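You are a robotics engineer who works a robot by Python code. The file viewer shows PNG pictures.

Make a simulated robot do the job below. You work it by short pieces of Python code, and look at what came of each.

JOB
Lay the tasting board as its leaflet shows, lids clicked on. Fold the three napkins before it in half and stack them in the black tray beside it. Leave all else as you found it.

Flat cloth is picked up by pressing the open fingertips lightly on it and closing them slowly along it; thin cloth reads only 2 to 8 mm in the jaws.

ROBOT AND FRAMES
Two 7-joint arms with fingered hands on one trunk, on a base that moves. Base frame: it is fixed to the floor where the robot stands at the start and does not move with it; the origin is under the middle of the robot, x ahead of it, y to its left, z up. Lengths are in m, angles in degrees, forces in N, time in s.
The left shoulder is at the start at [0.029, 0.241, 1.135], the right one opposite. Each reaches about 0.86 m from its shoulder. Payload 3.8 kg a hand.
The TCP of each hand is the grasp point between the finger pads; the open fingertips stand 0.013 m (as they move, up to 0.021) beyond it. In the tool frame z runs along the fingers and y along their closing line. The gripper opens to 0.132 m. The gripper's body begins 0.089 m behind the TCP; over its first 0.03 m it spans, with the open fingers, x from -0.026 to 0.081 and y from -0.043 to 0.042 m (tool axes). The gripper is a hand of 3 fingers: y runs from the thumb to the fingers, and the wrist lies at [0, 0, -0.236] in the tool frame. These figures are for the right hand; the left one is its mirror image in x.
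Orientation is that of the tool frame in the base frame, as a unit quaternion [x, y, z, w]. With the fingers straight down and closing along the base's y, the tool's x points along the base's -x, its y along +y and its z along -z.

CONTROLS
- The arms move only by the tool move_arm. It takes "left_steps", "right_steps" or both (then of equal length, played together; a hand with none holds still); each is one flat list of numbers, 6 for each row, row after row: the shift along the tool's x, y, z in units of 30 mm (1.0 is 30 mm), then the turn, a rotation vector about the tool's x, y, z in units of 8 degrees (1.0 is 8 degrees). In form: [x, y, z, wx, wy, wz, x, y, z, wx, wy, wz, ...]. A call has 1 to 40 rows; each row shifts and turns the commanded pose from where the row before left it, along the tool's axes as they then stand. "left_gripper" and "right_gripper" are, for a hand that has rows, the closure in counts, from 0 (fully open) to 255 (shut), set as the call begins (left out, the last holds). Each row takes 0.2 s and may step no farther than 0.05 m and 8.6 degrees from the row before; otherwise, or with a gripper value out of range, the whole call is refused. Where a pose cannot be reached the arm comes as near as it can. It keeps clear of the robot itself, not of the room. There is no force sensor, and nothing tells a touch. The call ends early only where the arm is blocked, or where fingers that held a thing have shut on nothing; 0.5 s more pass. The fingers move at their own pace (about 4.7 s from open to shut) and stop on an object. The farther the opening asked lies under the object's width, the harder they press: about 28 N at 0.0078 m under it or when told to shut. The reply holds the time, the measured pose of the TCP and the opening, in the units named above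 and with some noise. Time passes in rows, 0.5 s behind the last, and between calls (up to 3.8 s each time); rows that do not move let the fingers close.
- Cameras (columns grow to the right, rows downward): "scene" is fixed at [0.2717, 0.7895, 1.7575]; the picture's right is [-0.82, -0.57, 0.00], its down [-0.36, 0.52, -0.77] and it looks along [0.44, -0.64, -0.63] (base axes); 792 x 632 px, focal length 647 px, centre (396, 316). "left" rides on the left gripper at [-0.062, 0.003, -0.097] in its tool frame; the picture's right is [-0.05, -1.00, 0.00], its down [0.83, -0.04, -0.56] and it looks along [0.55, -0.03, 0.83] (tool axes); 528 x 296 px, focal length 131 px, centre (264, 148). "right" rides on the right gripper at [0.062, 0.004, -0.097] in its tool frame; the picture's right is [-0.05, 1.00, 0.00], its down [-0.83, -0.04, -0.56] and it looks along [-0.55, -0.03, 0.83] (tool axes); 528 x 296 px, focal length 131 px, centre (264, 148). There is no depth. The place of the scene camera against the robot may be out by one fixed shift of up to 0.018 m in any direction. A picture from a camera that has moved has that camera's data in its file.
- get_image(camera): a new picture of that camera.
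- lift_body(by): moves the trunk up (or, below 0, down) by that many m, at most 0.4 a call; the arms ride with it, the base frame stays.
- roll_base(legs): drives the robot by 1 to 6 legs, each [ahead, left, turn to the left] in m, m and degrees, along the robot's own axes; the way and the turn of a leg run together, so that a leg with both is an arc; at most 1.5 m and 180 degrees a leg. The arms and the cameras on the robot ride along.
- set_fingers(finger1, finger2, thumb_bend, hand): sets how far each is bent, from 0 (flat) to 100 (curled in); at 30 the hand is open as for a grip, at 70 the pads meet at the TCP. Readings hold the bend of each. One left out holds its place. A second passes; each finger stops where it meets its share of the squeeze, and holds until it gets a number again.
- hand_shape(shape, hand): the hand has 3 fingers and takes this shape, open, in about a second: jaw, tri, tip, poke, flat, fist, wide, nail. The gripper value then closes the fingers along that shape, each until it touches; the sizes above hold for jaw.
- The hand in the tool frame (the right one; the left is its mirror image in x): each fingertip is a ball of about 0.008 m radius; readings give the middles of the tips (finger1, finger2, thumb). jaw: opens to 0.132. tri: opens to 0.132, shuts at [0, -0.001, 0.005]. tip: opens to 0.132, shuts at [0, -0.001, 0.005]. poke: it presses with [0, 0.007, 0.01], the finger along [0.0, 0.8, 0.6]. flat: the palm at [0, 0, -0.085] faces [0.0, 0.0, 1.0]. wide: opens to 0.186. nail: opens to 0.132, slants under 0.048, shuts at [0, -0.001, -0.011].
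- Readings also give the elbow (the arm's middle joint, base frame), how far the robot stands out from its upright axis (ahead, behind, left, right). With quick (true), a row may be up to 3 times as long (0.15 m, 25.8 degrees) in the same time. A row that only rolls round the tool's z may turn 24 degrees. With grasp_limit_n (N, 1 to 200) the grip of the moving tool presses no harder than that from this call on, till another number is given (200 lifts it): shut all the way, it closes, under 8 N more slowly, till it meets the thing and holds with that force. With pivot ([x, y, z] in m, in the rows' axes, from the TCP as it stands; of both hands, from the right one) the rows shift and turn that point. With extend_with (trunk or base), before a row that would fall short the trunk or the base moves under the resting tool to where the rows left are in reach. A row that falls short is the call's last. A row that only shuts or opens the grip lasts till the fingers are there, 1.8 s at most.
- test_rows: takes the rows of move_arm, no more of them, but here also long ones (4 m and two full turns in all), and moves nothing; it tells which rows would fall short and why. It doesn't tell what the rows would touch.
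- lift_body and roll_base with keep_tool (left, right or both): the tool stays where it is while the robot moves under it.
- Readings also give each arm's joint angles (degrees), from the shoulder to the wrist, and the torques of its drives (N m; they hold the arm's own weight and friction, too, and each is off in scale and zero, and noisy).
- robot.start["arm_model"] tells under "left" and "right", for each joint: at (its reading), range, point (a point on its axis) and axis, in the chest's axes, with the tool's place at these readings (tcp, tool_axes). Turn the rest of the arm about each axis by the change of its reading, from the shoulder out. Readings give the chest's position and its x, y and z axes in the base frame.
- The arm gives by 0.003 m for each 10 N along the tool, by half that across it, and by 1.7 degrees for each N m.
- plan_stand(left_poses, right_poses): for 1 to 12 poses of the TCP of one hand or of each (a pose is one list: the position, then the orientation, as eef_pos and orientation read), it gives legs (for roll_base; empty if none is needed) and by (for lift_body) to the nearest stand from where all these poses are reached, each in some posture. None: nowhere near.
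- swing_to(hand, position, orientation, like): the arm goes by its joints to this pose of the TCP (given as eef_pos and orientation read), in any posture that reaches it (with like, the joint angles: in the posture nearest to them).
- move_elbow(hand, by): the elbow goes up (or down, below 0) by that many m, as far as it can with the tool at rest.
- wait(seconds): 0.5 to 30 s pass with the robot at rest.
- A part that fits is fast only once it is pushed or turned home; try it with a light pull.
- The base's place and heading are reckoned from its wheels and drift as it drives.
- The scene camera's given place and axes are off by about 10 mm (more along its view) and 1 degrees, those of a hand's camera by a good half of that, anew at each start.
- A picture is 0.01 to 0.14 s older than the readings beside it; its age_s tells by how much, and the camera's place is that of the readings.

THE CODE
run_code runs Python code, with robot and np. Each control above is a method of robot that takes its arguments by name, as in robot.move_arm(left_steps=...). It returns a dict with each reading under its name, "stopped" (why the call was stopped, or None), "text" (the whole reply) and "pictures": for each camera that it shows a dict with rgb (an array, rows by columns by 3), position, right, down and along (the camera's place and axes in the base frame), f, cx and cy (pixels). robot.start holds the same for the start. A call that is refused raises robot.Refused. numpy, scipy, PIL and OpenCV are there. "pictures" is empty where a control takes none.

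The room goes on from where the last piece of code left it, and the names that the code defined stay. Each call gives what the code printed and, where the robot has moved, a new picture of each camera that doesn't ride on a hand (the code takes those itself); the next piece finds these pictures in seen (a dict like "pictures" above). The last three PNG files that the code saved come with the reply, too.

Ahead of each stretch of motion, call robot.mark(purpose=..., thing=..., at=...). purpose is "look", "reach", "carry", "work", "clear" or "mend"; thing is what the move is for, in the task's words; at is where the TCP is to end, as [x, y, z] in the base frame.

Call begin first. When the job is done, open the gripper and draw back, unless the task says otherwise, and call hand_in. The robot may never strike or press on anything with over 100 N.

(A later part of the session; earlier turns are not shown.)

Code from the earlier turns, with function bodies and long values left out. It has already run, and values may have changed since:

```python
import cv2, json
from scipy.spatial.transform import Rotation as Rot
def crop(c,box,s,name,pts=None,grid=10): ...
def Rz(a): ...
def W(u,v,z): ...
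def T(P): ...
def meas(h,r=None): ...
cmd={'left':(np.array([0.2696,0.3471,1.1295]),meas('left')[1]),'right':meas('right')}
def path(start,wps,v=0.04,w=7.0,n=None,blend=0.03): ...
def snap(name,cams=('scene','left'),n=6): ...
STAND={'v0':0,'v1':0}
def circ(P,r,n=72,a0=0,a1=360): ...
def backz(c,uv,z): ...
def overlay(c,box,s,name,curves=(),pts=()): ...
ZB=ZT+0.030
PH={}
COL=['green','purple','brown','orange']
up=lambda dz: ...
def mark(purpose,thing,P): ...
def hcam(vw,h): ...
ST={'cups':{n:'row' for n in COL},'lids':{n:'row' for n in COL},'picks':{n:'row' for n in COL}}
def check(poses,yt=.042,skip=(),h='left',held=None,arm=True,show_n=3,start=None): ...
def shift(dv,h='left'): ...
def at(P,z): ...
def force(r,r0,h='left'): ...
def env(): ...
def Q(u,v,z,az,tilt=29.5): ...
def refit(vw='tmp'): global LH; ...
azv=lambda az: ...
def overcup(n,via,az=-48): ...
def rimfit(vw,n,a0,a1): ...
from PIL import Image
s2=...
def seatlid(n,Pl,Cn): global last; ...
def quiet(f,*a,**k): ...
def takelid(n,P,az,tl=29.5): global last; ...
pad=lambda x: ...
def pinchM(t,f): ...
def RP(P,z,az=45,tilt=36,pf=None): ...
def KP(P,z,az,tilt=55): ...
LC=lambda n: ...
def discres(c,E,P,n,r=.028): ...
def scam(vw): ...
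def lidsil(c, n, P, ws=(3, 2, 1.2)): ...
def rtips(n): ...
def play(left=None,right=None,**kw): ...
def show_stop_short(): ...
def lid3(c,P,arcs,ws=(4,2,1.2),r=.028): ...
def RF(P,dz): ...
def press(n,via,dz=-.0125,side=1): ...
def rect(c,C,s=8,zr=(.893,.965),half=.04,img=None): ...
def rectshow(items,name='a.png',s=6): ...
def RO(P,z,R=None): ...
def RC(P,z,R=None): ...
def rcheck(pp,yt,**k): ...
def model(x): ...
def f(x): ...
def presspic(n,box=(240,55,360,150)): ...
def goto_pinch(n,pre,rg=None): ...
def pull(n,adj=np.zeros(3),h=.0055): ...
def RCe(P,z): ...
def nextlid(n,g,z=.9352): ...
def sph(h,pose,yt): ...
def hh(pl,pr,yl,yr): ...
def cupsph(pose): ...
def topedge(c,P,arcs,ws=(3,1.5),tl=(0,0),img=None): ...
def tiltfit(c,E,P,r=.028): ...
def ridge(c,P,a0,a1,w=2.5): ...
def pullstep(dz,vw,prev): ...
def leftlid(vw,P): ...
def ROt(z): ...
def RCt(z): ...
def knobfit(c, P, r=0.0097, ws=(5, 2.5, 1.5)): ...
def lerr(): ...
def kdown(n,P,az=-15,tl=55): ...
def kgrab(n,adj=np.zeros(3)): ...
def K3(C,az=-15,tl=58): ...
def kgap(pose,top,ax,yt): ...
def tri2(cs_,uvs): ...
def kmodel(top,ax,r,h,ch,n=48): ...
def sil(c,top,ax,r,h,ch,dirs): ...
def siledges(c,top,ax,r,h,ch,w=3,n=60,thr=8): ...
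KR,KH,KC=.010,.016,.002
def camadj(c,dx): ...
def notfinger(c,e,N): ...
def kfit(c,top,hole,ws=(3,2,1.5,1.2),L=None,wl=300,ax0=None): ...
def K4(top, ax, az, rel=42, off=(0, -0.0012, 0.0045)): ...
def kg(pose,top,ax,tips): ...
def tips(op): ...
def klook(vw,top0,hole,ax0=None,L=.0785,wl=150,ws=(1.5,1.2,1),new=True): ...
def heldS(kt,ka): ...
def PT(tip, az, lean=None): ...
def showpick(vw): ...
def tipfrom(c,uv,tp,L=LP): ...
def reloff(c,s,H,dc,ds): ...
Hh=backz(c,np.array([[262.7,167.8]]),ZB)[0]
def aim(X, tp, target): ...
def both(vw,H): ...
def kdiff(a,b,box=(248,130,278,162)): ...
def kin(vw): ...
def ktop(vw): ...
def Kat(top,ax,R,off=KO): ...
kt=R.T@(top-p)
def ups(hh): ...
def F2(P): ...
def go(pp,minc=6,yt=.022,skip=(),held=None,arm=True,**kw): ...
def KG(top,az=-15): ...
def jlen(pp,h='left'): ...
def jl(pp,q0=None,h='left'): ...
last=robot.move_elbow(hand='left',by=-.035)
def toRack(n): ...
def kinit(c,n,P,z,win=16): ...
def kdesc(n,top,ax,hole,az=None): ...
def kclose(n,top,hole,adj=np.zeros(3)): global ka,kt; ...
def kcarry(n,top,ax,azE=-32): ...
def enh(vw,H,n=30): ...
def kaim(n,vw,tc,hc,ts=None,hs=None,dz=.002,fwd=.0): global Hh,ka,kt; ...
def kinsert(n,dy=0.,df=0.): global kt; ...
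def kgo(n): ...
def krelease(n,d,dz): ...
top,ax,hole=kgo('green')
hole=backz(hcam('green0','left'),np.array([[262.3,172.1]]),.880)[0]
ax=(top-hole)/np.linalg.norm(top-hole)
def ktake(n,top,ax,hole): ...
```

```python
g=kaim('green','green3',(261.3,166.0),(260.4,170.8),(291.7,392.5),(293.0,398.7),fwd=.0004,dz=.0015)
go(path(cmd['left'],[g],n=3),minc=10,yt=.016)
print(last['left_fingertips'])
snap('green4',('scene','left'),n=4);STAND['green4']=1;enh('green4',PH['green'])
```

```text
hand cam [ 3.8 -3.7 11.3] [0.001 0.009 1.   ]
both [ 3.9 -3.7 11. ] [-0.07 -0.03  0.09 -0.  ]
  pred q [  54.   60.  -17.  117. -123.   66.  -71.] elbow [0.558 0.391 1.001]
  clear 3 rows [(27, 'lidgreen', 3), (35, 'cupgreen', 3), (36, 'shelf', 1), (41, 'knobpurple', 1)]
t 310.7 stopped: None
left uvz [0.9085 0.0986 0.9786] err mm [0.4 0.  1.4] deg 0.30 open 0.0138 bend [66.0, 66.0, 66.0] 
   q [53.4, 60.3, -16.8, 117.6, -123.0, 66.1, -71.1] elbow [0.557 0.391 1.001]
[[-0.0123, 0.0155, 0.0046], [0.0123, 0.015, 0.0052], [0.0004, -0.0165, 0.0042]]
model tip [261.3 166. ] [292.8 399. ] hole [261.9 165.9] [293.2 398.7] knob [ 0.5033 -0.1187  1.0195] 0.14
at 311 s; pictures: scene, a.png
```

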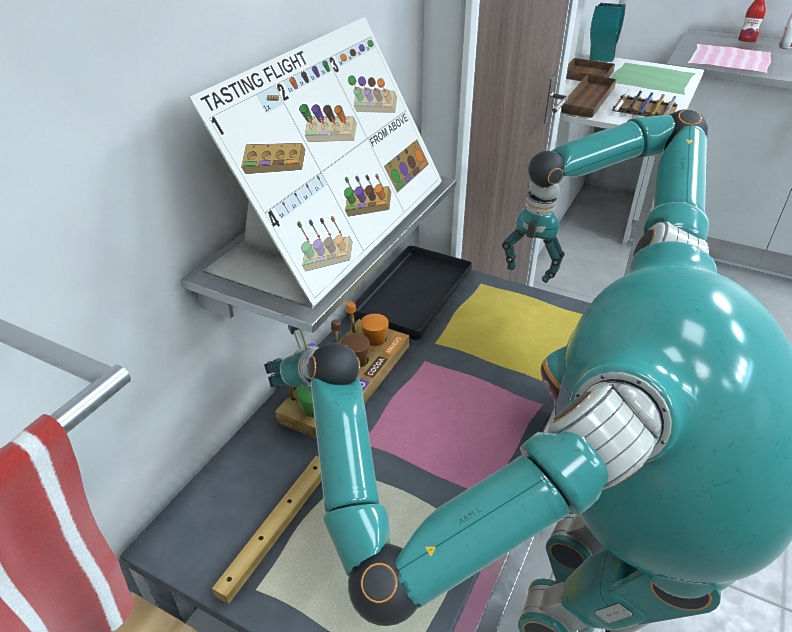

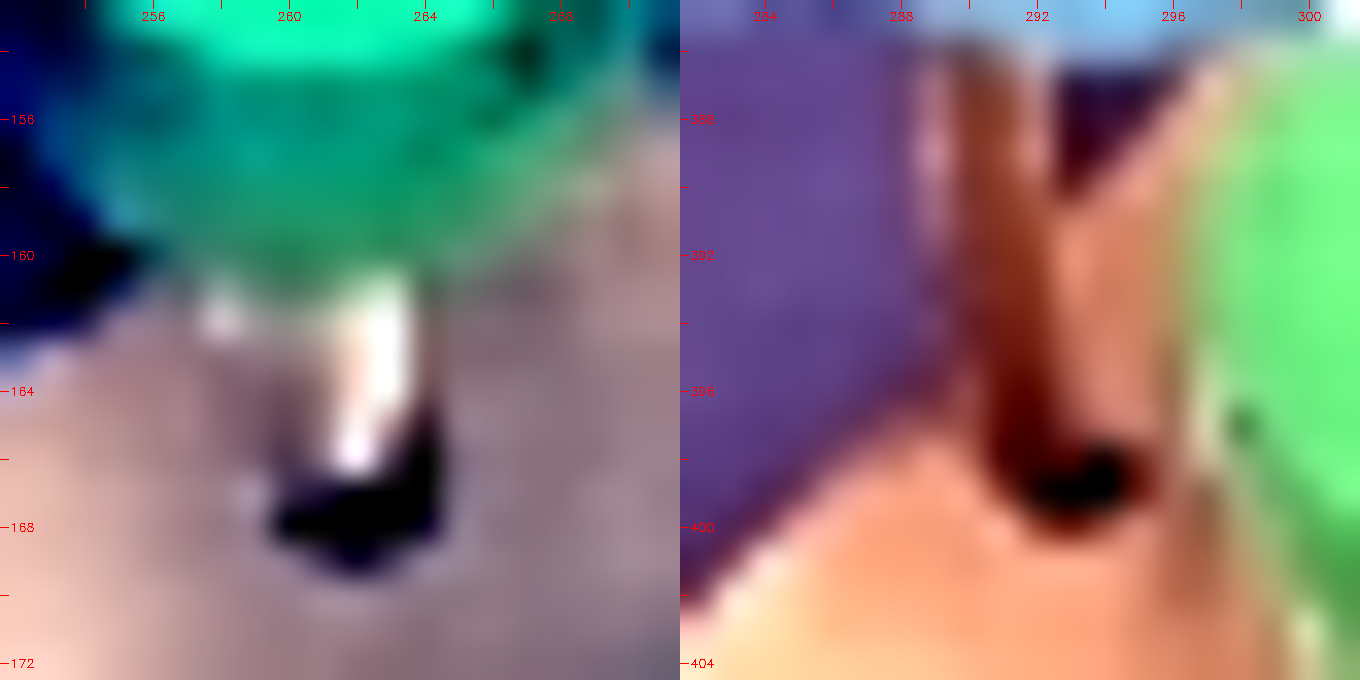

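```python
R0=cmd['left'][1];d=-.0015*R0[:,1]-.002*azv(-32)
import functools
def kinsert(n,dy=0.,df=0.):
    R0=cmd['left'][1];b=shift(dy*R0[:,1]+df*azv(-32));p,R=meas('left');h0=(p+R@kt-Hh)[2]-.0892;print('tip height',h0)
    mark('work',n+' pick',b[0]-up(h0+.0155));r0=last
    pp=[(b[0]-up((h0+.0035)*f),R0) for f in(.05,.35,.7,1)];r=play(pp);F=force(r,r0)
    vw=n+'5';snap(vw,('left',),n=8);STAND[vw]=1;k_=kin(vw);print(r['left_fingertips'],F,k_,kt*1000,lerr())
    p,R=meas('left');h1=(p+R@kt-Hh)[2]-.0892;print('tip height',h1)
    if h1>-.0015 or F[2]>2.5 or np.linalg.norm((k_[0]-kt*1000)-((k_[0]-kt*1000)@[.555,0,.832])*np.array([.555,0,.832]))>1.0: print('CHECK');return False
    b=cmd['left'];dz=(b[0]+lerr()*.7+R0@kt-Hh)[2]-.0735
    r=go([(b[0]-up(dz*f),R0) for f in(.3,.65,.9,1)],minc=6,yt=.016);print(r['left_fingertips'],force(r,r0))
    p,R=meas('left');top,ax=klook(n+'6',p+R@kt,Hh,L=None);print('top-hole',(T(top-Hh)*1000).round(1));return True
ok=kinsert('green',dy=-.0015,df=-.002)
```

```text
tip height 0.0014055016116924501
t 311.8 stopped: None
left uvz [0.9058 0.0988 0.9732] err mm [0.2 0.4 0.9] deg 0.30 open 0.0138 bend [66.0, 66.0, 66.0] 
   q [52.5, 60.3, -16.9, 118.1, -123.6, 65.5, -71.0] elbow [0.554 0.393 0.999]
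[[-0.0123, 0.0155, 0.0046], [0.0123, 0.015, 0.0052], [0.0004, -0.0165, 0.0042]] [-1.9  1.6  1.1] (array([-7.5,  0.8, -2. ]), np.float64(0.12)) [-7.4772  0.9125 -2.484 ] [0.0002 0.0005 0.0009]
tip height -0.003994498388307621
  pred q [  51.   60.  -18.  118. -125.   65.  -71.] elbow [0.551 0.391 0.993]
  clear 4 rows [(13, 'lidgreen', 4), (21, 'cupgreen', 4), (34, 'lidpurple', 4), (42, 'cuppurple', 4)]
t 312.8 stopped: None
left uvz [0.906  0.0985 0.9624] err mm [0.4 0.1 1.5] deg 0.30 open 0.0138 bend [66.0, 66.0, 66.0] 
   q [51.3, 59.8, -17.4, 117.9, -124.7, 64.4, -71.2] elbow [0.551 0.392 0.993]
[[-0.0123, 0.0155, 0.0046], [0.0123, 0.015, 0.0052], [0.0004, -0.0165, 0.0042]] [-1.7  1.5  1.2]
green6 top [0.9085 0.0976 0.9694] 0.14 51 axis [-0.026  0.004  1.   ] centre in tool [-0.1  0.6  3.5] axis in tool [-0.78  0.02 -0.63]
 tips [[-0.0123, 0.0155, 0.0046], [0.0123, 0.015, 0.0052], [0.0004, -0.0165, 0.0042]] [(-0.7, 0.0), (-1.1, -19.5), (-0.9, -10.1)]
top-hole [-1.9  0.3 73.9]
at 313 s; pictures: scene, a.png
```

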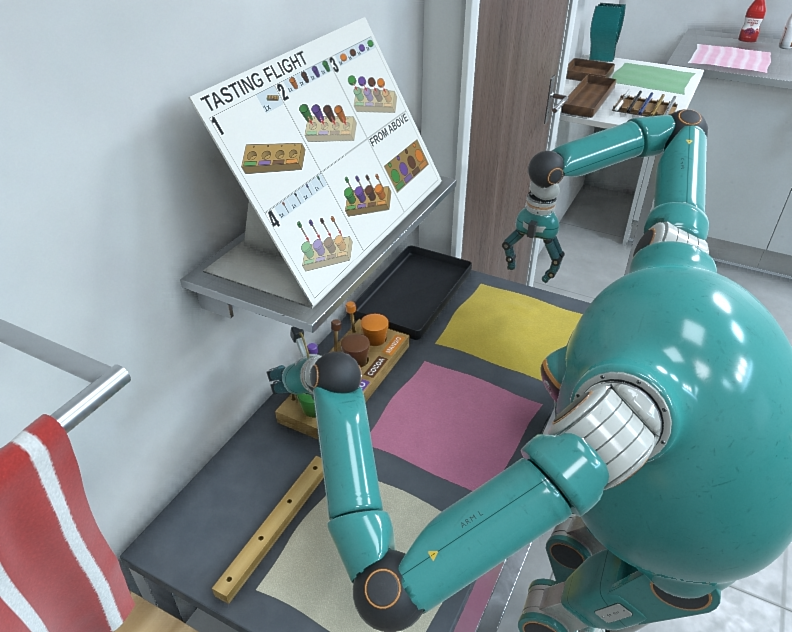

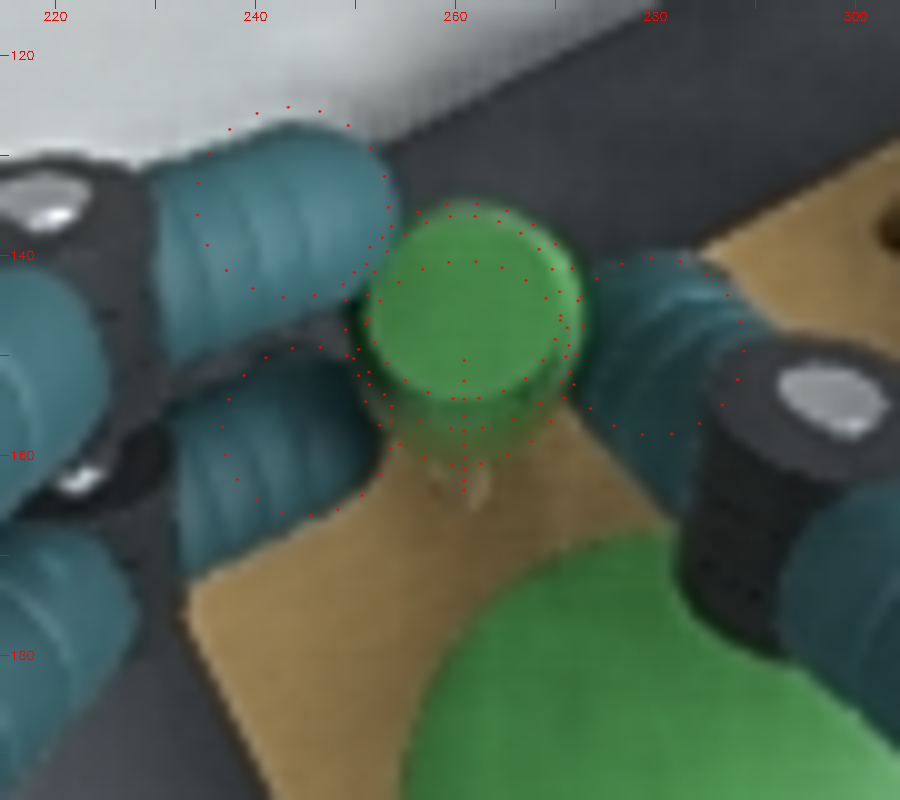

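```python
krelease('green',W(.0018,.0003,0),.0008)
c=hcam('green7','left');Image.fromarray(cv2.resize(c['rgb'],None,fx=3,fy=3,interpolation=cv2.INTER_CUBIC)).save('b.png')
```

```text
t 313.6 stopped: None
left uvz [0.9077 0.0995 0.961 ] err mm [0.3 0.8 0.9] deg 0.30 open 0.0135 bend [65.0, 65.0, 66.0] 
   q [51.3, 59.8, -17.5, 117.5, -124.6, 64.1, -71.6] elbow [0.551 0.392 0.993]
[ 0.9 -0.6 -1.2] [[-0.012, 0.0152, 0.0055], [0.0115, 0.0162, 0.0058], [0.0004, -0.0165, 0.0042]] [0.0002 0.0009 0.0009]
  pred q [  56.   61.  -16.  118. -121.   68.  -70.] elbow [0.564 0.392 1.012]
  clear 7 rows [(13, 'lidgreen', 1), (22, 'cupgreen', 1), (25, 'shelf', 7), (30, 'lidpurple', 1)]
t 316.2 stopped: None
left uvz [0.9075 0.0993 0.9974] err mm [0.1 0.7 1.3] deg 0.42 open 0.029 bend [61.0, 60.0, 61.0] 
   q [55.1, 60.5, -15.5, 117.6, -121.3, 68.4, -71.1] elbow [0.562 0.391 1.009]
green7 top [0.9114 0.0977 0.9679] 0.1 86 axis [0.013 0.006 1.   ] centre in tool [28.1 -0.6 26.7] axis in tool [-0.8   0.04 -0.6 ]
 tips [[-0.0121, 0.0229, 0.0055], [0.0116, 0.024, 0.0062], [0.0002, -0.0246, 0.0047]] [(31.6, 36.8), (16.0, 17.5), (22.9, 25.5)]
top-hole [ 0.9  0.4 72.4] 0.8
at 316 s; pictures: scene, a.png, b.png
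```

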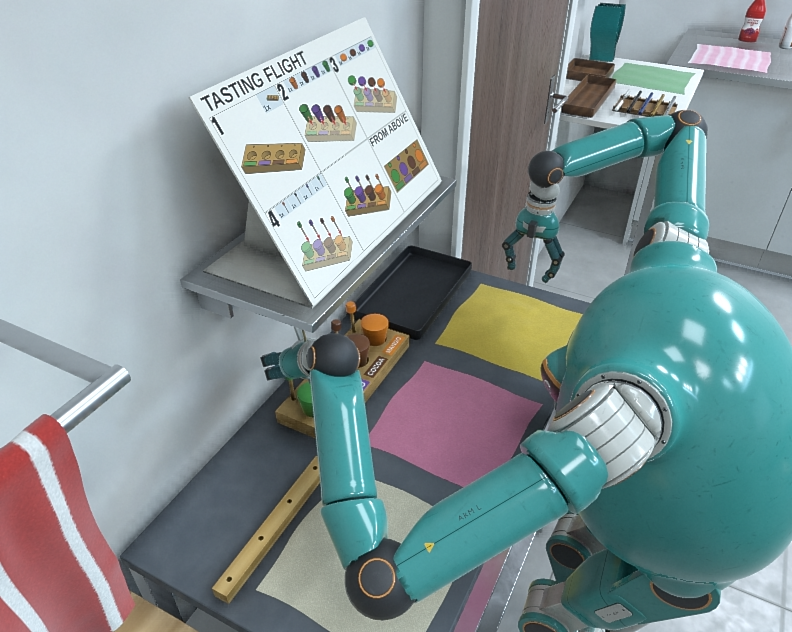

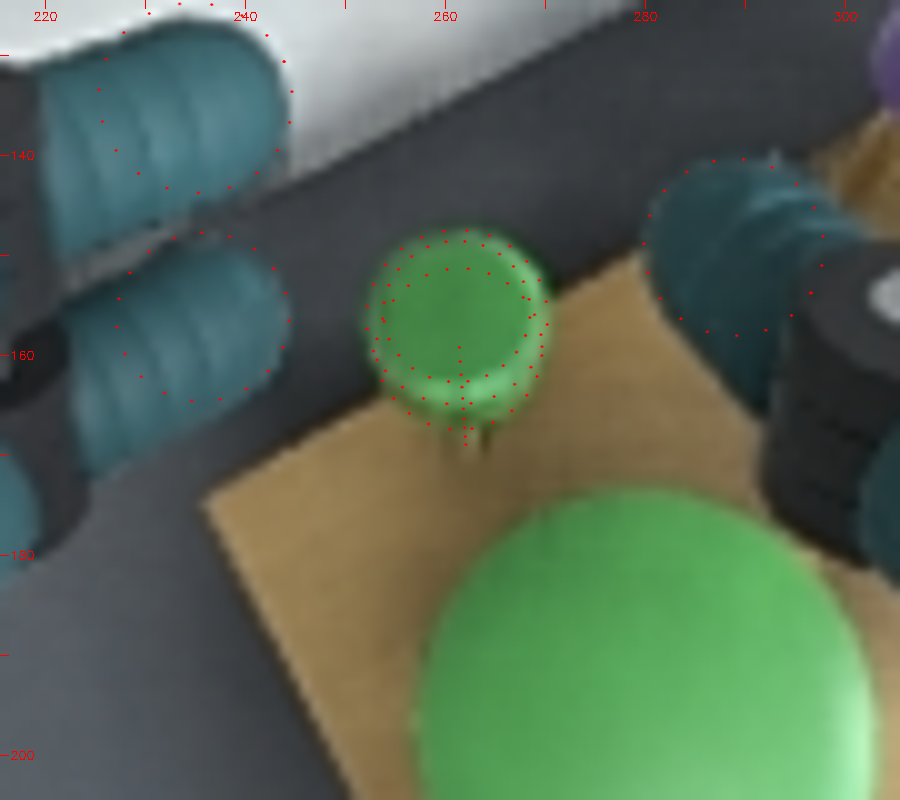

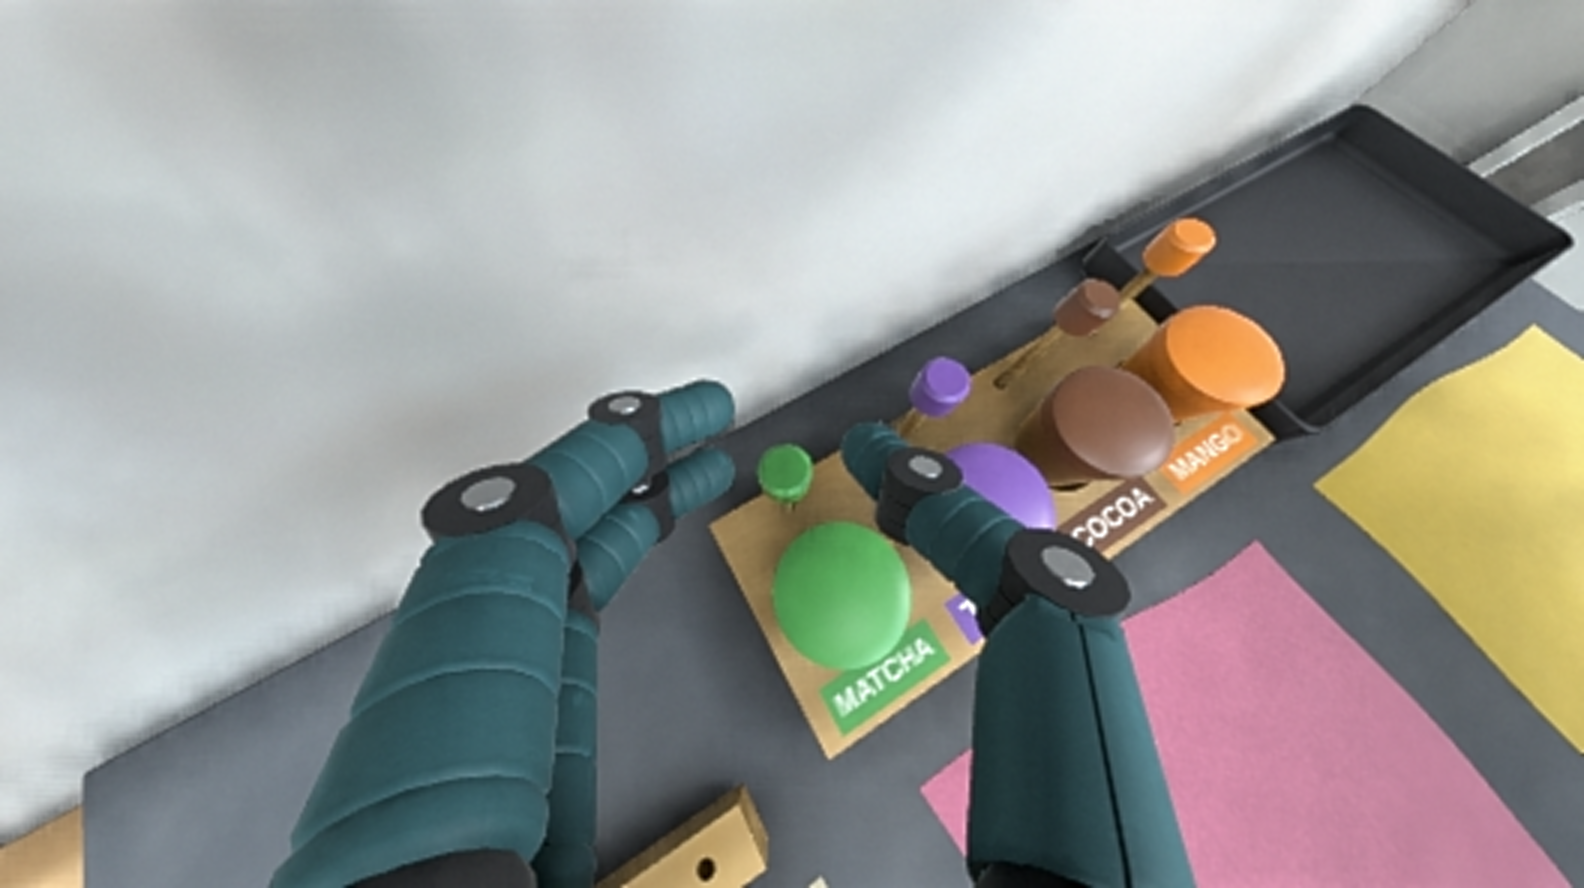

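```python
c=hcam('green7','left');s=scam('purple0');s2=scam('green0')
PT_={}
for n in COL:
    o=[]
    for cc,w in((c,10),(s2,7)):
        try:
            t0=kinit(cc,n,PH[n]+up(.0735),ZB+.0735,win=w) if cc is c else PH[n]+up(.0735)+(W(0,-.008,0) if n=='brown' else 0)
            t_,a_,e_,n_=kfit(cc,t0,PH[n],ws=(1.5,1,1),L=.0738,wl=1000);o.append(((T(t_-PH[n])*1000).round(1),e_));PT_.setdefault(n,t_)
        except Exception as e:o.append(str(e))
    print(n,o)
overlay(c,(290,60,440,170),9,'a.png',sum([kmodel(PT_[n],PT_[n]-PH[n],KR,KH,KC,16) for n in COL],[])+[circ(PH[n],.00375,10) for n in COL])
overlay(s2,(290,290,410,410),8,'b.png')
```

```text
Traceback (most recent call last):
  File "code222", line 1, in <module>
    c=hcam('green7','left');s=scam('purple0');s2=scam('green0')
                              ~~~~^^^^^^^^^^^
  File "code109", line 2, in scam
    c=dict(SC);c['rgb']=VIEWS[vw]['scene']['rgb'];return c
                        ~~~~~~~~~^^^^^^^^^
KeyError: 'scene'
at 316 s; pictures: none, as the robot has not moved
```

```python
c=hcam('green7','left')
PT_={}
for n,uv in(('green',(261.5,156.3)),('purple',(314.3,126.5)),('brown',(366,98.5)),('orange',(398.5,78.5))):
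    t0=backz(c,np.array([uv]),ZB+.0735)[0]
    t_,a_,e_,n_=kfit(c,t0,PH[n],ws=(1.5,1,1),L=.0738,wl=1000);print(n,(T(t_-PH[n])*1000).round(1),e_,np.degrees(np.arccos(a_[2])).round(1));PT_[n]=t_
overlay(c,(290,60,440,170),9,'a.png',sum([kmodel(PT_[n],PT_[n]-PH[n],KR,KH,KC,16) for n in COL],[])+[circ(PH[n],.00375,10) for n in COL]);
```

```text
green [-0.3  1.  73.7] 0.13 0.8
purple [-0.7  2.6 75.5] 0.14 2.0
brown [-1.5 -7.2 74.2] 0.14 5.6
orange [ 1.8  9.4 76.8] 0.11 7.1
at 316 s; pictures: a.png
```

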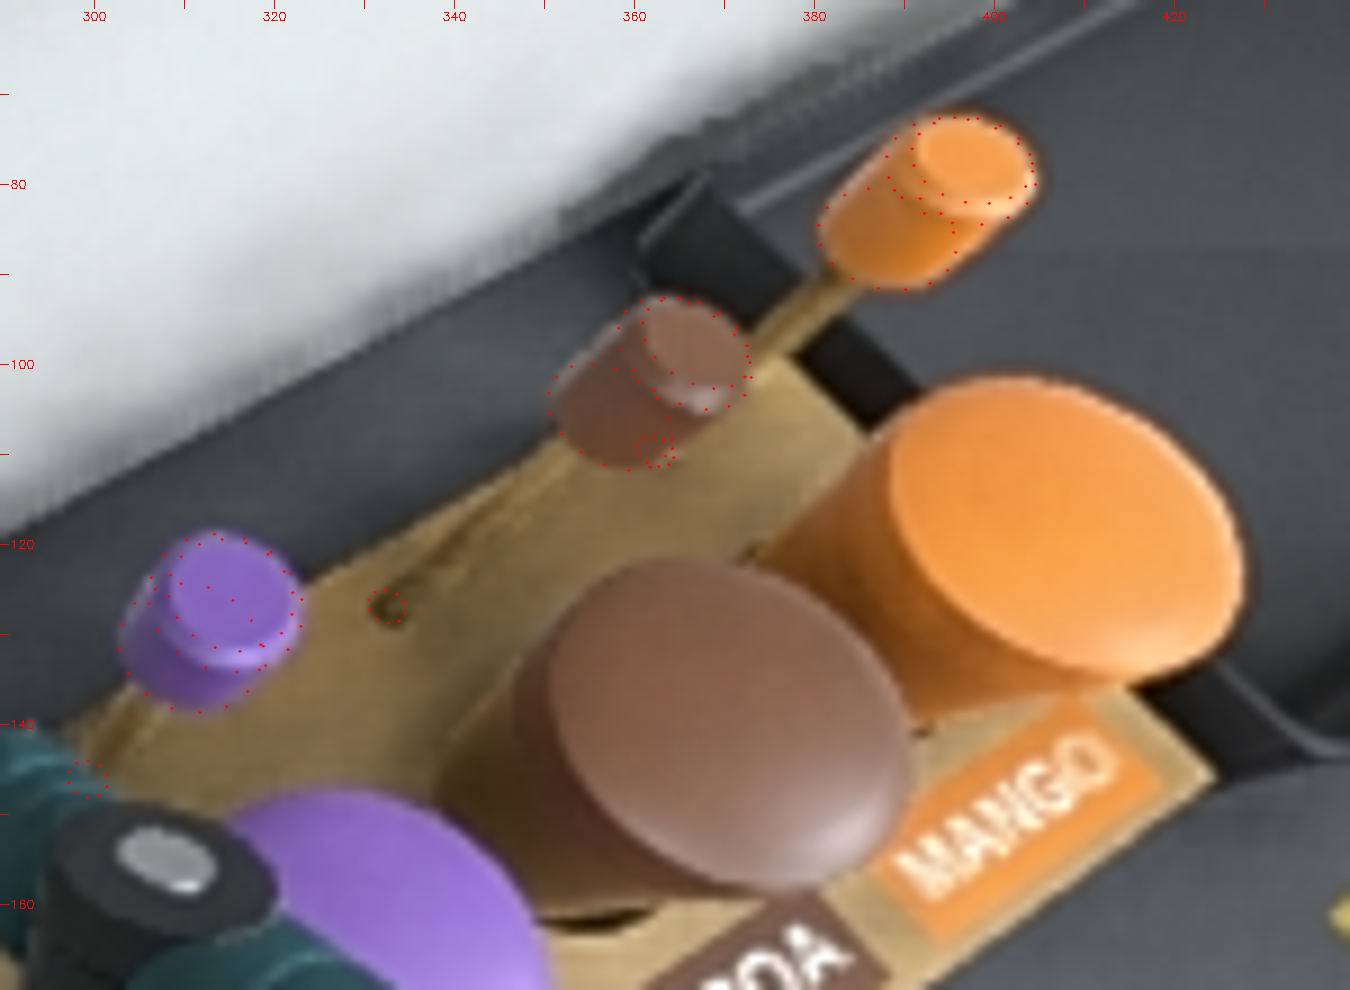

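```python
Hb=backz(hcam('brown3','left'),np.array([[260.8,170.7]]),ZB)[0];top=W(.9105,-.0593,.9687);ax=(top-Hb)/np.linalg.norm(top-Hb);Hh=Hb
g=K4(top,ax,-32,50,(.0004,.0003,.0032));le=W(-.0002,0,.0013);g=(g[0]-le,g[1])
pre=(g[0]+ax*.038,g[1])
pp=path(cmd['left'],[(W(.905,.03,1.002),cmd['left'][1]),pre,g],v=.035,blend=.012)
pp=pp[:-2]+path(pp[-3],[g],n=4)
print([round(float(min(a for a,b in kg((q[0]+le,q[1]),top,ax,tips(.026)))),1) for q in pp],jl(pp))
mark('mend','brown pick',g[0])
go(pp,minc=7,yt=.022,skip=('knobbrown','stickbrown'),lg=205)
top,ax=klook('brown8',top,Hh,L=.0738,wl=150,ws=(1.5,1,.8))
```

```text
[109.9, 86.2, 59.9, 35.4, 20.3, 15.5, 10.8, 5.3, 3.8, 4.0] {'n': 10, 'sum': 130, 'mx': 4, 'lim': 23, 'q': [73, 40, -38, 112, -141, 82, -57], 'ez': (0.998, 1.017), 'el': [0.65, 0.27, 1.0]}
  pred q [  73.   40.  -38.  112. -141.   82.  -57.] elbow [0.652 0.271 0.998]
  clear 10 rows [(8, 'shelf', 6), (9, 'knobgreen', 1), (10, 'stickgreen', 2), (13, 'knobpurple', 4)]
t 318.6 stopped: None
left uvz [ 0.9085 -0.0577  0.9616] err mm [-0.1 -0.1  0.7] deg 0.56 open 0.025 bend [62.0, 62.0, 62.0] 
   q [73.3, 40.0, -37.7, 112.7, -141.4, 82.0, -56.8] elbow [0.652 0.272 0.997]
brown8 top [ 0.9104 -0.0594  0.9679] 0.1 78 axis [-0.002 -0.121  0.993] centre in tool [0.6 0.3 3.2] axis in tool [-0.77  0.   -0.64]
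 tips [[-0.0124, 0.0203, 0.0047], [0.0122, 0.021, 0.0051], [-0.0001, -0.0223, 0.0043]] [(4.3, 0.1), (3.9, -19.1), (4.6, -9.2)]
at 319 s; pictures: scene, a.png
```

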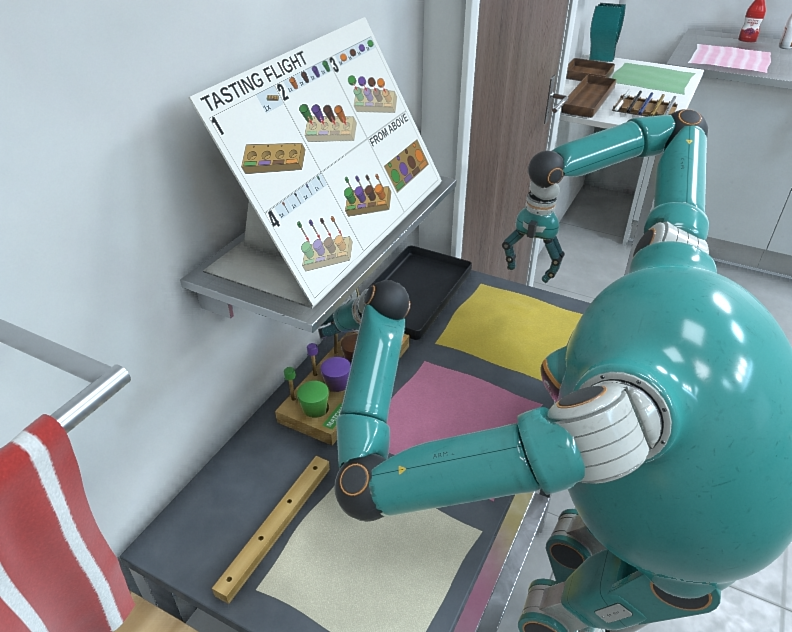

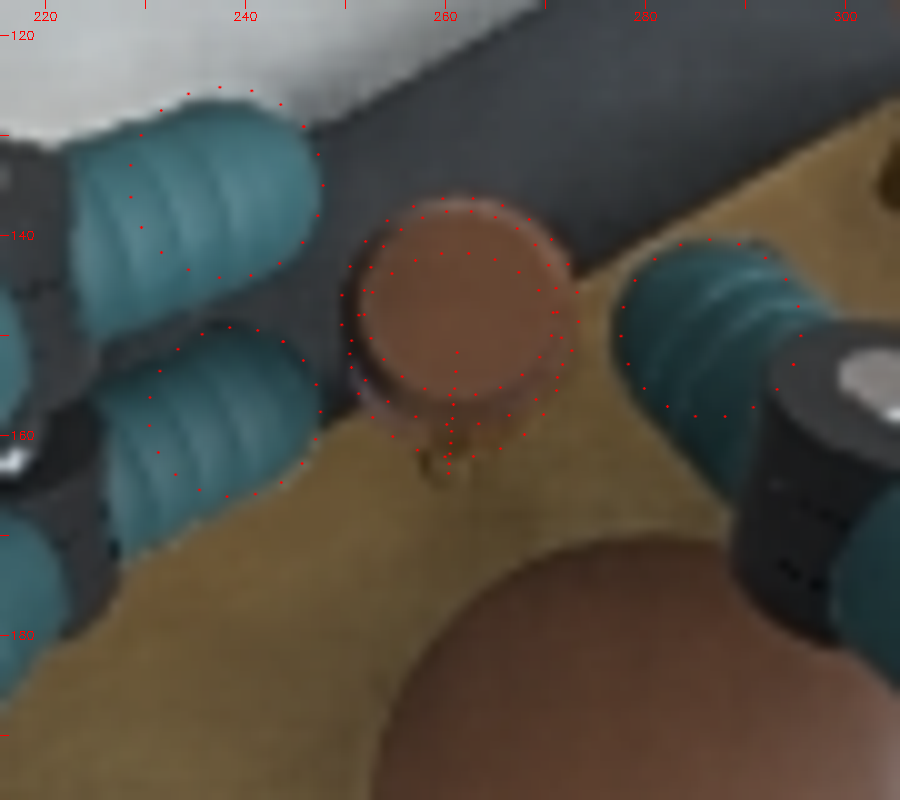

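```python
r=play([cmd['left']]*5,lg=255,grasp_limit_n=4);print(r['left_fingertips'])
top,ax=klook('brown9',top,Hh,L=.0738,wl=150,ws=(1.5,1,.8));p,R=meas('left');kt=R.T@(top-p);ka=R.T@ax
assert .011<r['left_opening']<.019
tgt=Hh+W(0,.0008,0)+up(np.linalg.norm(top-Hh)+.0002);Rl=Rot.align_vectors([up(1.)],[ax])[0].as_matrix();p0,R0=cmd['left']
g=(tgt+Rl@(p0-top),Rl@R0);go(path(cmd['left'],[g],n=3),minc=7,yt=.016,skip=('knobbrown','stickbrown'))
p,R=meas('left');top,ax=klook('brown6',p+R@kt,Hh,L=.0738,wl=100,ws=(1.5,1,.8));d=tgt-top;print(T(d)*1000)
krelease('brown',at(d,0),.0003)
```

```text
t 320.4 stopped: None
left uvz [ 0.9084 -0.0573  0.9617] err mm [-0.3  0.3  0.8] deg 0.56 open 0.014 bend [66.0, 65.0, 66.0] 
   q [73.2, 40.1, -37.6, 112.8, -141.3, 82.0, -56.8] elbow [0.652 0.272 0.997]
[[-0.0116, 0.0151, 0.0054], [0.0121, 0.0151, 0.0054], [-0.0001, -0.016, 0.004]]
brown9 top [ 0.9112 -0.0587  0.9672] 0.08 47 axis [ 0.009 -0.113  0.994] centre in tool [0.9 0.8 4.2] axis in tool [-0.77  0.01 -0.63]
 tips [[-0.0116, 0.0151, 0.0054], [0.0121, 0.0151, 0.0054], [-0.0001, -0.016, 0.004]] [(-1.0, 0.1), (-1.9, -18.2), (-1.2, -8.3)]
  pred q [  69.   42.  -34.  114. -140.   77.  -56.] elbow [0.636 0.288 0.983]
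  clear 3 rows [(5, 'knobpurple', 3), (11, 'stickpurple', 3), (15, 'lidbrown', 3), (24, 'cupbrown', 3)]
Traceback (most recent call last):
  File "code225", line 5, in <module>
    g=(tgt+Rl@(p0-top),Rl@R0);go(path(cmd['left'],[g],n=3),minc=7,yt=.016,skip=('knobbrown','stickbrown'))
                              ~~^^^^^^^^^^^^^^^^^^^^^^^^^^^^^^^^^^^^^^^^^^^^^^^^^^^^^^^^^^^^^^^^^^^^^^^^^^
  File "code196", line 3, in go
    assert cl>=minc,'too close'
           ^^^^^^^^
AssertionError: too close
at 320 s; pictures: scene, a.png
```

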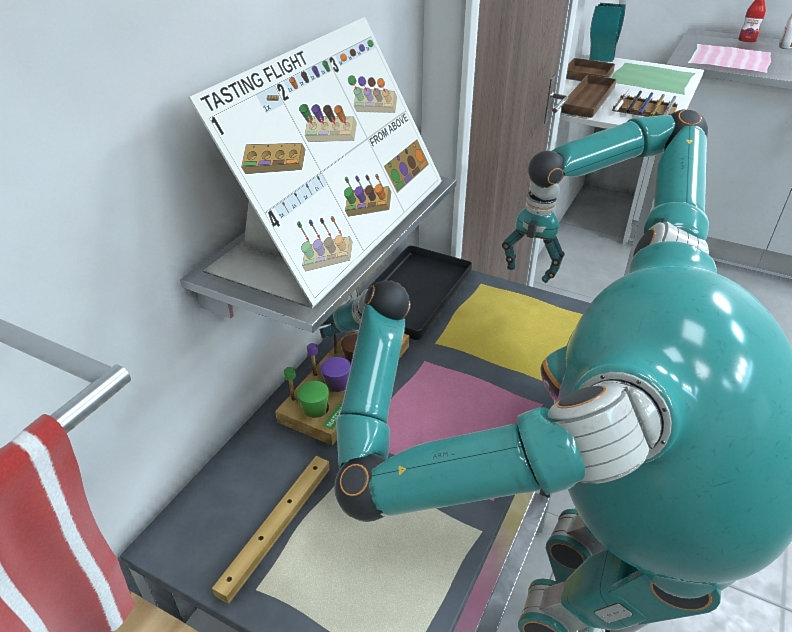

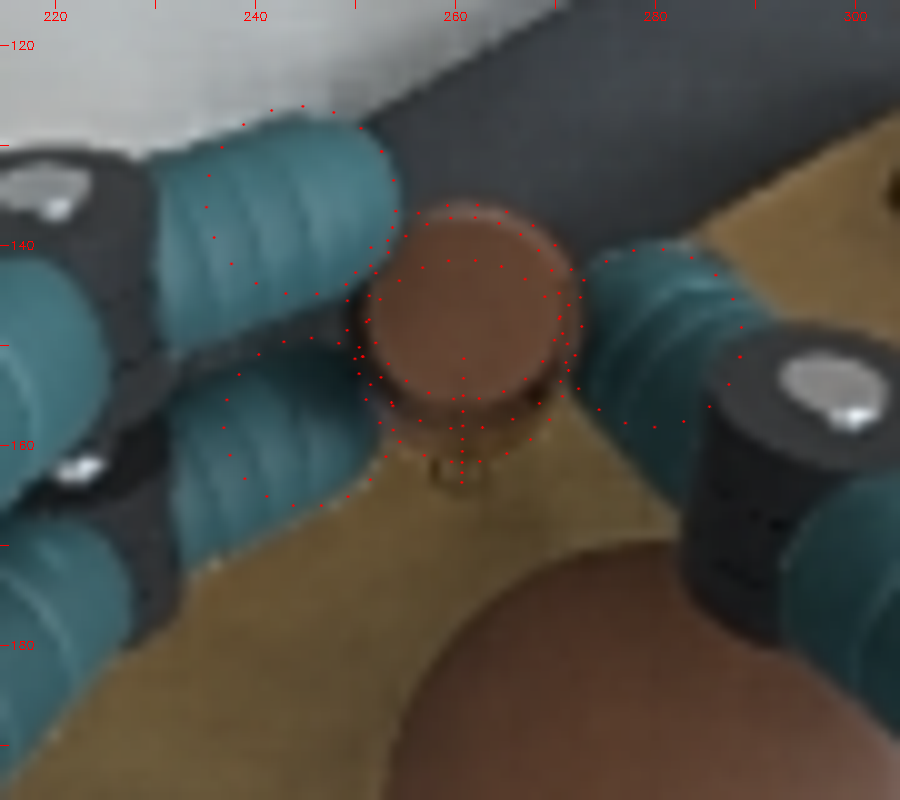

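```python
print(env()['knobpurple'],env()['knoborange'])
def Gz(da): Rr=Rz(da)@Rl;return (tgt+Rr@(p0-top),Rr@R0)
for da in(0,10,16,22):
    g=Gz(da);pp=path(cmd['left'],[g],n=4);print(da,jl(pp));check(pp,yt=(.016,)*3,skip=('knobbrown','stickbrown'),show_n=3,arm=False)
    check([g]+[(g[0]+up(z),g[1]) for z in(.015,.036)],yt=(.023,)*3,skip=('knobbrown','stickbrown'),start=g,show_n=4)
```

```text
('c', array([0.9112, 0.0232, 0.8955]), 0.01, 0.953, 0.968) ('c', array([ 0.9111, -0.1244,  0.8955]), 0.01, 0.953, 0.968)
0 {'n': 4, 'sum': 18, 'mx': 1, 'lim': 22, 'q': [69, 42, -34, 114, -140, 77, -56], 'ez': (0.983, 0.995), 'el': [0.64, 0.29, 0.98]}
  clear 4 rows [(5, 'knobpurple', 4), (11, 'stickpurple', 4), (15, 'lidbrown', 4)]
  pred q [  73.   42.  -32.  114. -136.   80.  -56.] elbow [0.649 0.285 1.003]
  clear 3 rows [(3, 'knobpurple', 1), (8, 'stickpurple', 1), (15, 'lidbrown', 1), (17, 'shelf', 3)]
10 {'n': 4, 'sum': 30, 'mx': 3, 'lim': 14, 'q': [70, 38, -36, 115, -149, 85, -45], 'ez': (0.979, 0.994), 'el': [0.64, 0.27, 0.98]}
  clear 4 rows [(13, 'knobpurple', 4), (16, 'lidbrown', 4), (19, 'stickpurple', 4)]
  pred q [  74.   38.  -34.  116. -145.   88.  -46.] elbow [0.657 0.263 0.999]
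  clear 3 rows [(9, 'knobpurple', 1), (16, 'stickpurple', 1), (18, 'lidbrown', 1), (19, 'shelf', 3)]
16 {'n': 4, 'sum': 46, 'mx': 5, 'lim': 10, 'q': [72, 36, -38, 115, -154, 90, -40], 'ez': (0.978, 0.994), 'el': [0.65, 0.25, 0.98]}
  clear 4 rows [(14, 'lidbrown', 4), (15, 'knobpurple', 2), (21, 'cupbrown', 4)]
  pred q [  76.   36.  -36.  115. -150.   93.  -40.] elbow [0.663 0.248 0.999]
  clear 3 rows [(13, 'knobpurple', 1), (18, 'lidbrown', 1), (20, 'stickpurple', 1), (21, 'shelf', 3)]
22 {'n': 4, 'sum': 63, 'mx': 7, 'lim': 5, 'q': [73, 33, -40, 114, -158, 95, -35], 'ez': (0.978, 0.993), 'el': [0.66, 0.24, 0.98]}
  clear 4 rows [(13, 'lidbrown', 4), (16, 'knobpurple', 1), (20, 'cupbrown', 4)]
  pred q [  77.   33.  -38.  115. -154.   98.  -35.] elbow [0.668 0.232 0.999]
  clear 3 rows [(16, 'lidbrown', 1), (18, 'knobpurple', 1), (21, 'lidpurple', 1), (23, 'cupbrown', 1)]
at 320 s; pictures: none, as the robot has not moved
```

```python
g=Gz(16);go(path(cmd['left'],[g],n=4),minc=7,yt=.016,skip=('knobbrown','stickbrown'))
p,R=meas('left');top,ax=klook('brown6',p+R@kt,Hh,L=.0738,wl=100,ws=(1.5,1,.8));d=tgt-top;print(T(d)*1000)
krelease('brown',at(d,0)*.7,.0003)
```

```text
pred q [  72.   36.  -38.  115. -154.   90.  -40.] elbow [0.65  0.253 0.978]
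  clear 4 rows [(14, 'lidbrown', 4), (15, 'knobpurple', 2), (21, 'cupbrown', 4), (21, 'stickpurple', 1)]
t 321.7 stopped: None
left uvz [ 0.9081 -0.0496  0.9626] err mm [0.  0.5 1.1] deg 0.47 open 0.014 bend [66.0, 65.0, 66.0] 
   q [71.6, 35.9, -38.2, 115.6, -154.1, 89.5, -39.6] elbow [0.65  0.254 0.978]
brown6 top [ 0.9109 -0.0494  0.9684] 0.07 45 axis [0.004 0.015 1.   ] centre in tool [0.8 0.7 4. ] axis in tool [-0.77  0.02 -0.63]
 tips [[-0.0116, 0.0151, 0.0054], [0.0121, 0.0151, 0.0054], [-0.0001, -0.016, 0.004]] [(-0.9, 0.1), (-1.8, -18.2), (-1.3, -8.6)]
[-0.3109 -0.273  -0.5105]
t 322.5 stopped: None
left uvz [ 0.9082 -0.0498  0.9624] err mm [0.3 0.5 1.2] deg 0.29 open 0.0147 bend [66.0, 65.0, 66.0] 
   q [71.7, 35.9, -38.3, 115.5, -154.0, 89.5, -39.7] elbow [0.65  0.254 0.979]
[-0.9  0.   0.4] [[-0.0116, 0.0151, 0.0054], [0.0121, 0.0151, 0.0054], [-0.0001, -0.016, 0.004]] [0.0003 0.0005 0.0012]
  pred q [  76.   36.  -36.  115. -150.   94.  -40.] elbow [0.663 0.247 0.998]
  clear 7 rows [(14, 'knobpurple', 1), (18, 'lidbrown', 1), (21, 'stickpurple', 1), (22, 'lidpurple', 1)]
t 325.1 stopped: None
left uvz [ 0.908  -0.05    0.9981] err mm [0.1 0.2 0.9] deg 0.38 open 0.0295 bend [61.0, 61.0, 61.0] 
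   q [75.7, 36.2, -36.2, 115.7, -150.1, 93.2, -40.0] elbow [0.662 0.249 0.999]
brown7 top [ 0.9149 -0.0538  0.9562] 0.23 75 axis [ 0.071 -0.054  0.996] centre in tool [34.9 -1.9 37.6] axis in tool [-0.82 -0.02 -0.57]
 tips [[-0.0126, 0.0224, 0.005], [0.0117, 0.0226, 0.006], [0.0005, -0.0254, 0.0041]] [(43.2, 48.1), (26.2, 27.5), (33.9, 38.8)]
top-hole [ 4.4 -3.3 60.8] 5.1
at 325 s; pictures: scene, a.png
```

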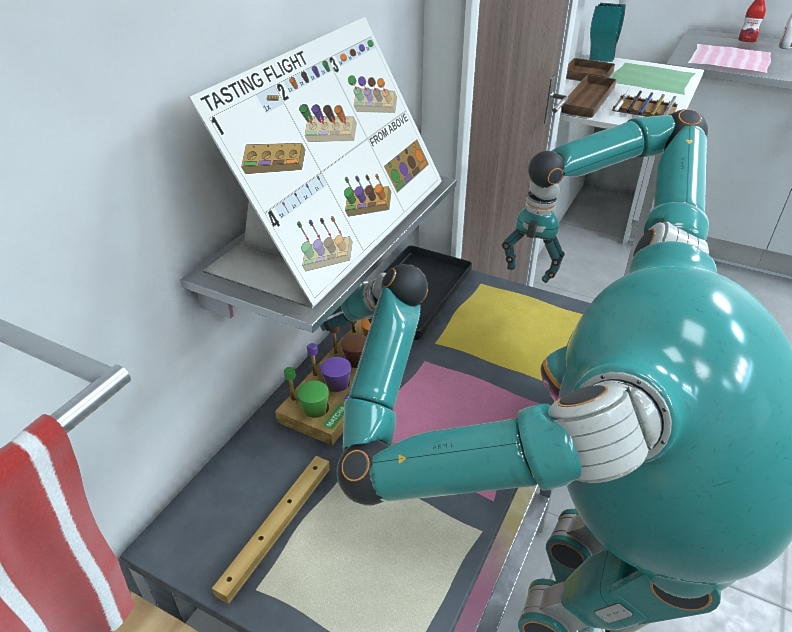

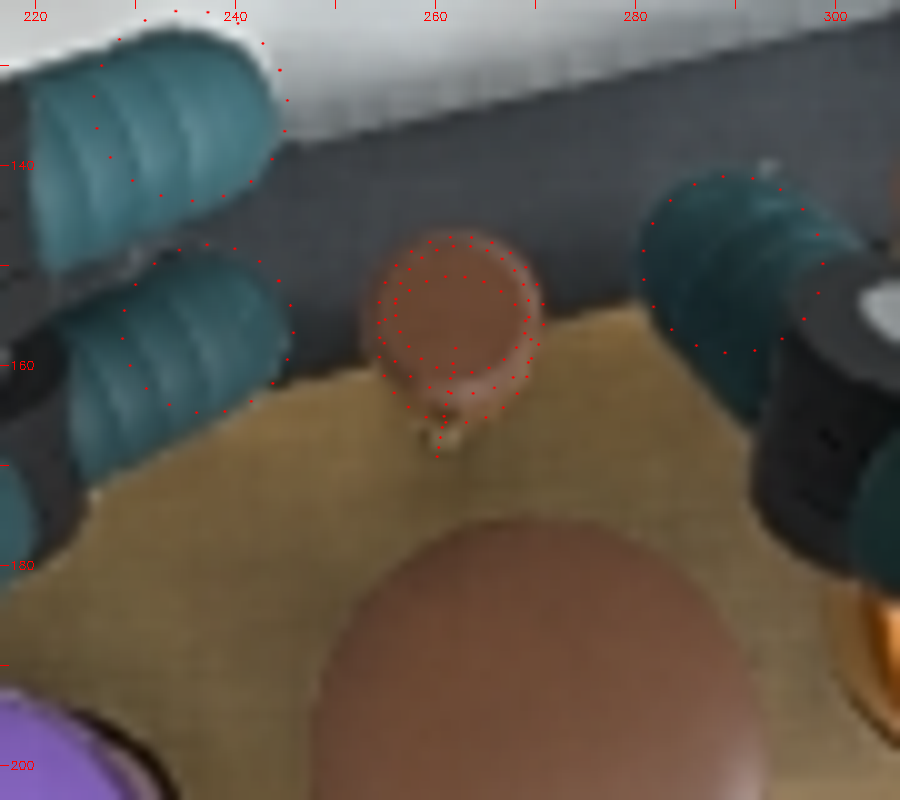

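```python
c=hcam('brown7','left');print((T(backz(c,np.array([[261.6,155.0]]),ZB+.0728)[0]-Hh)*1000).round(1))
s=scam('green7');s0=scam('z0')
crop(s0,(340,235,490,350),9,'a.png')
crop(c,(300,20,528,220),6,'b.png')
crop(hcam('green7','left'),(340,20,528,170),7,'c.png');
```

```text
[ 0.9 -0.9 72.8]
at 325 s; pictures: a.png, b.png, c.png
```

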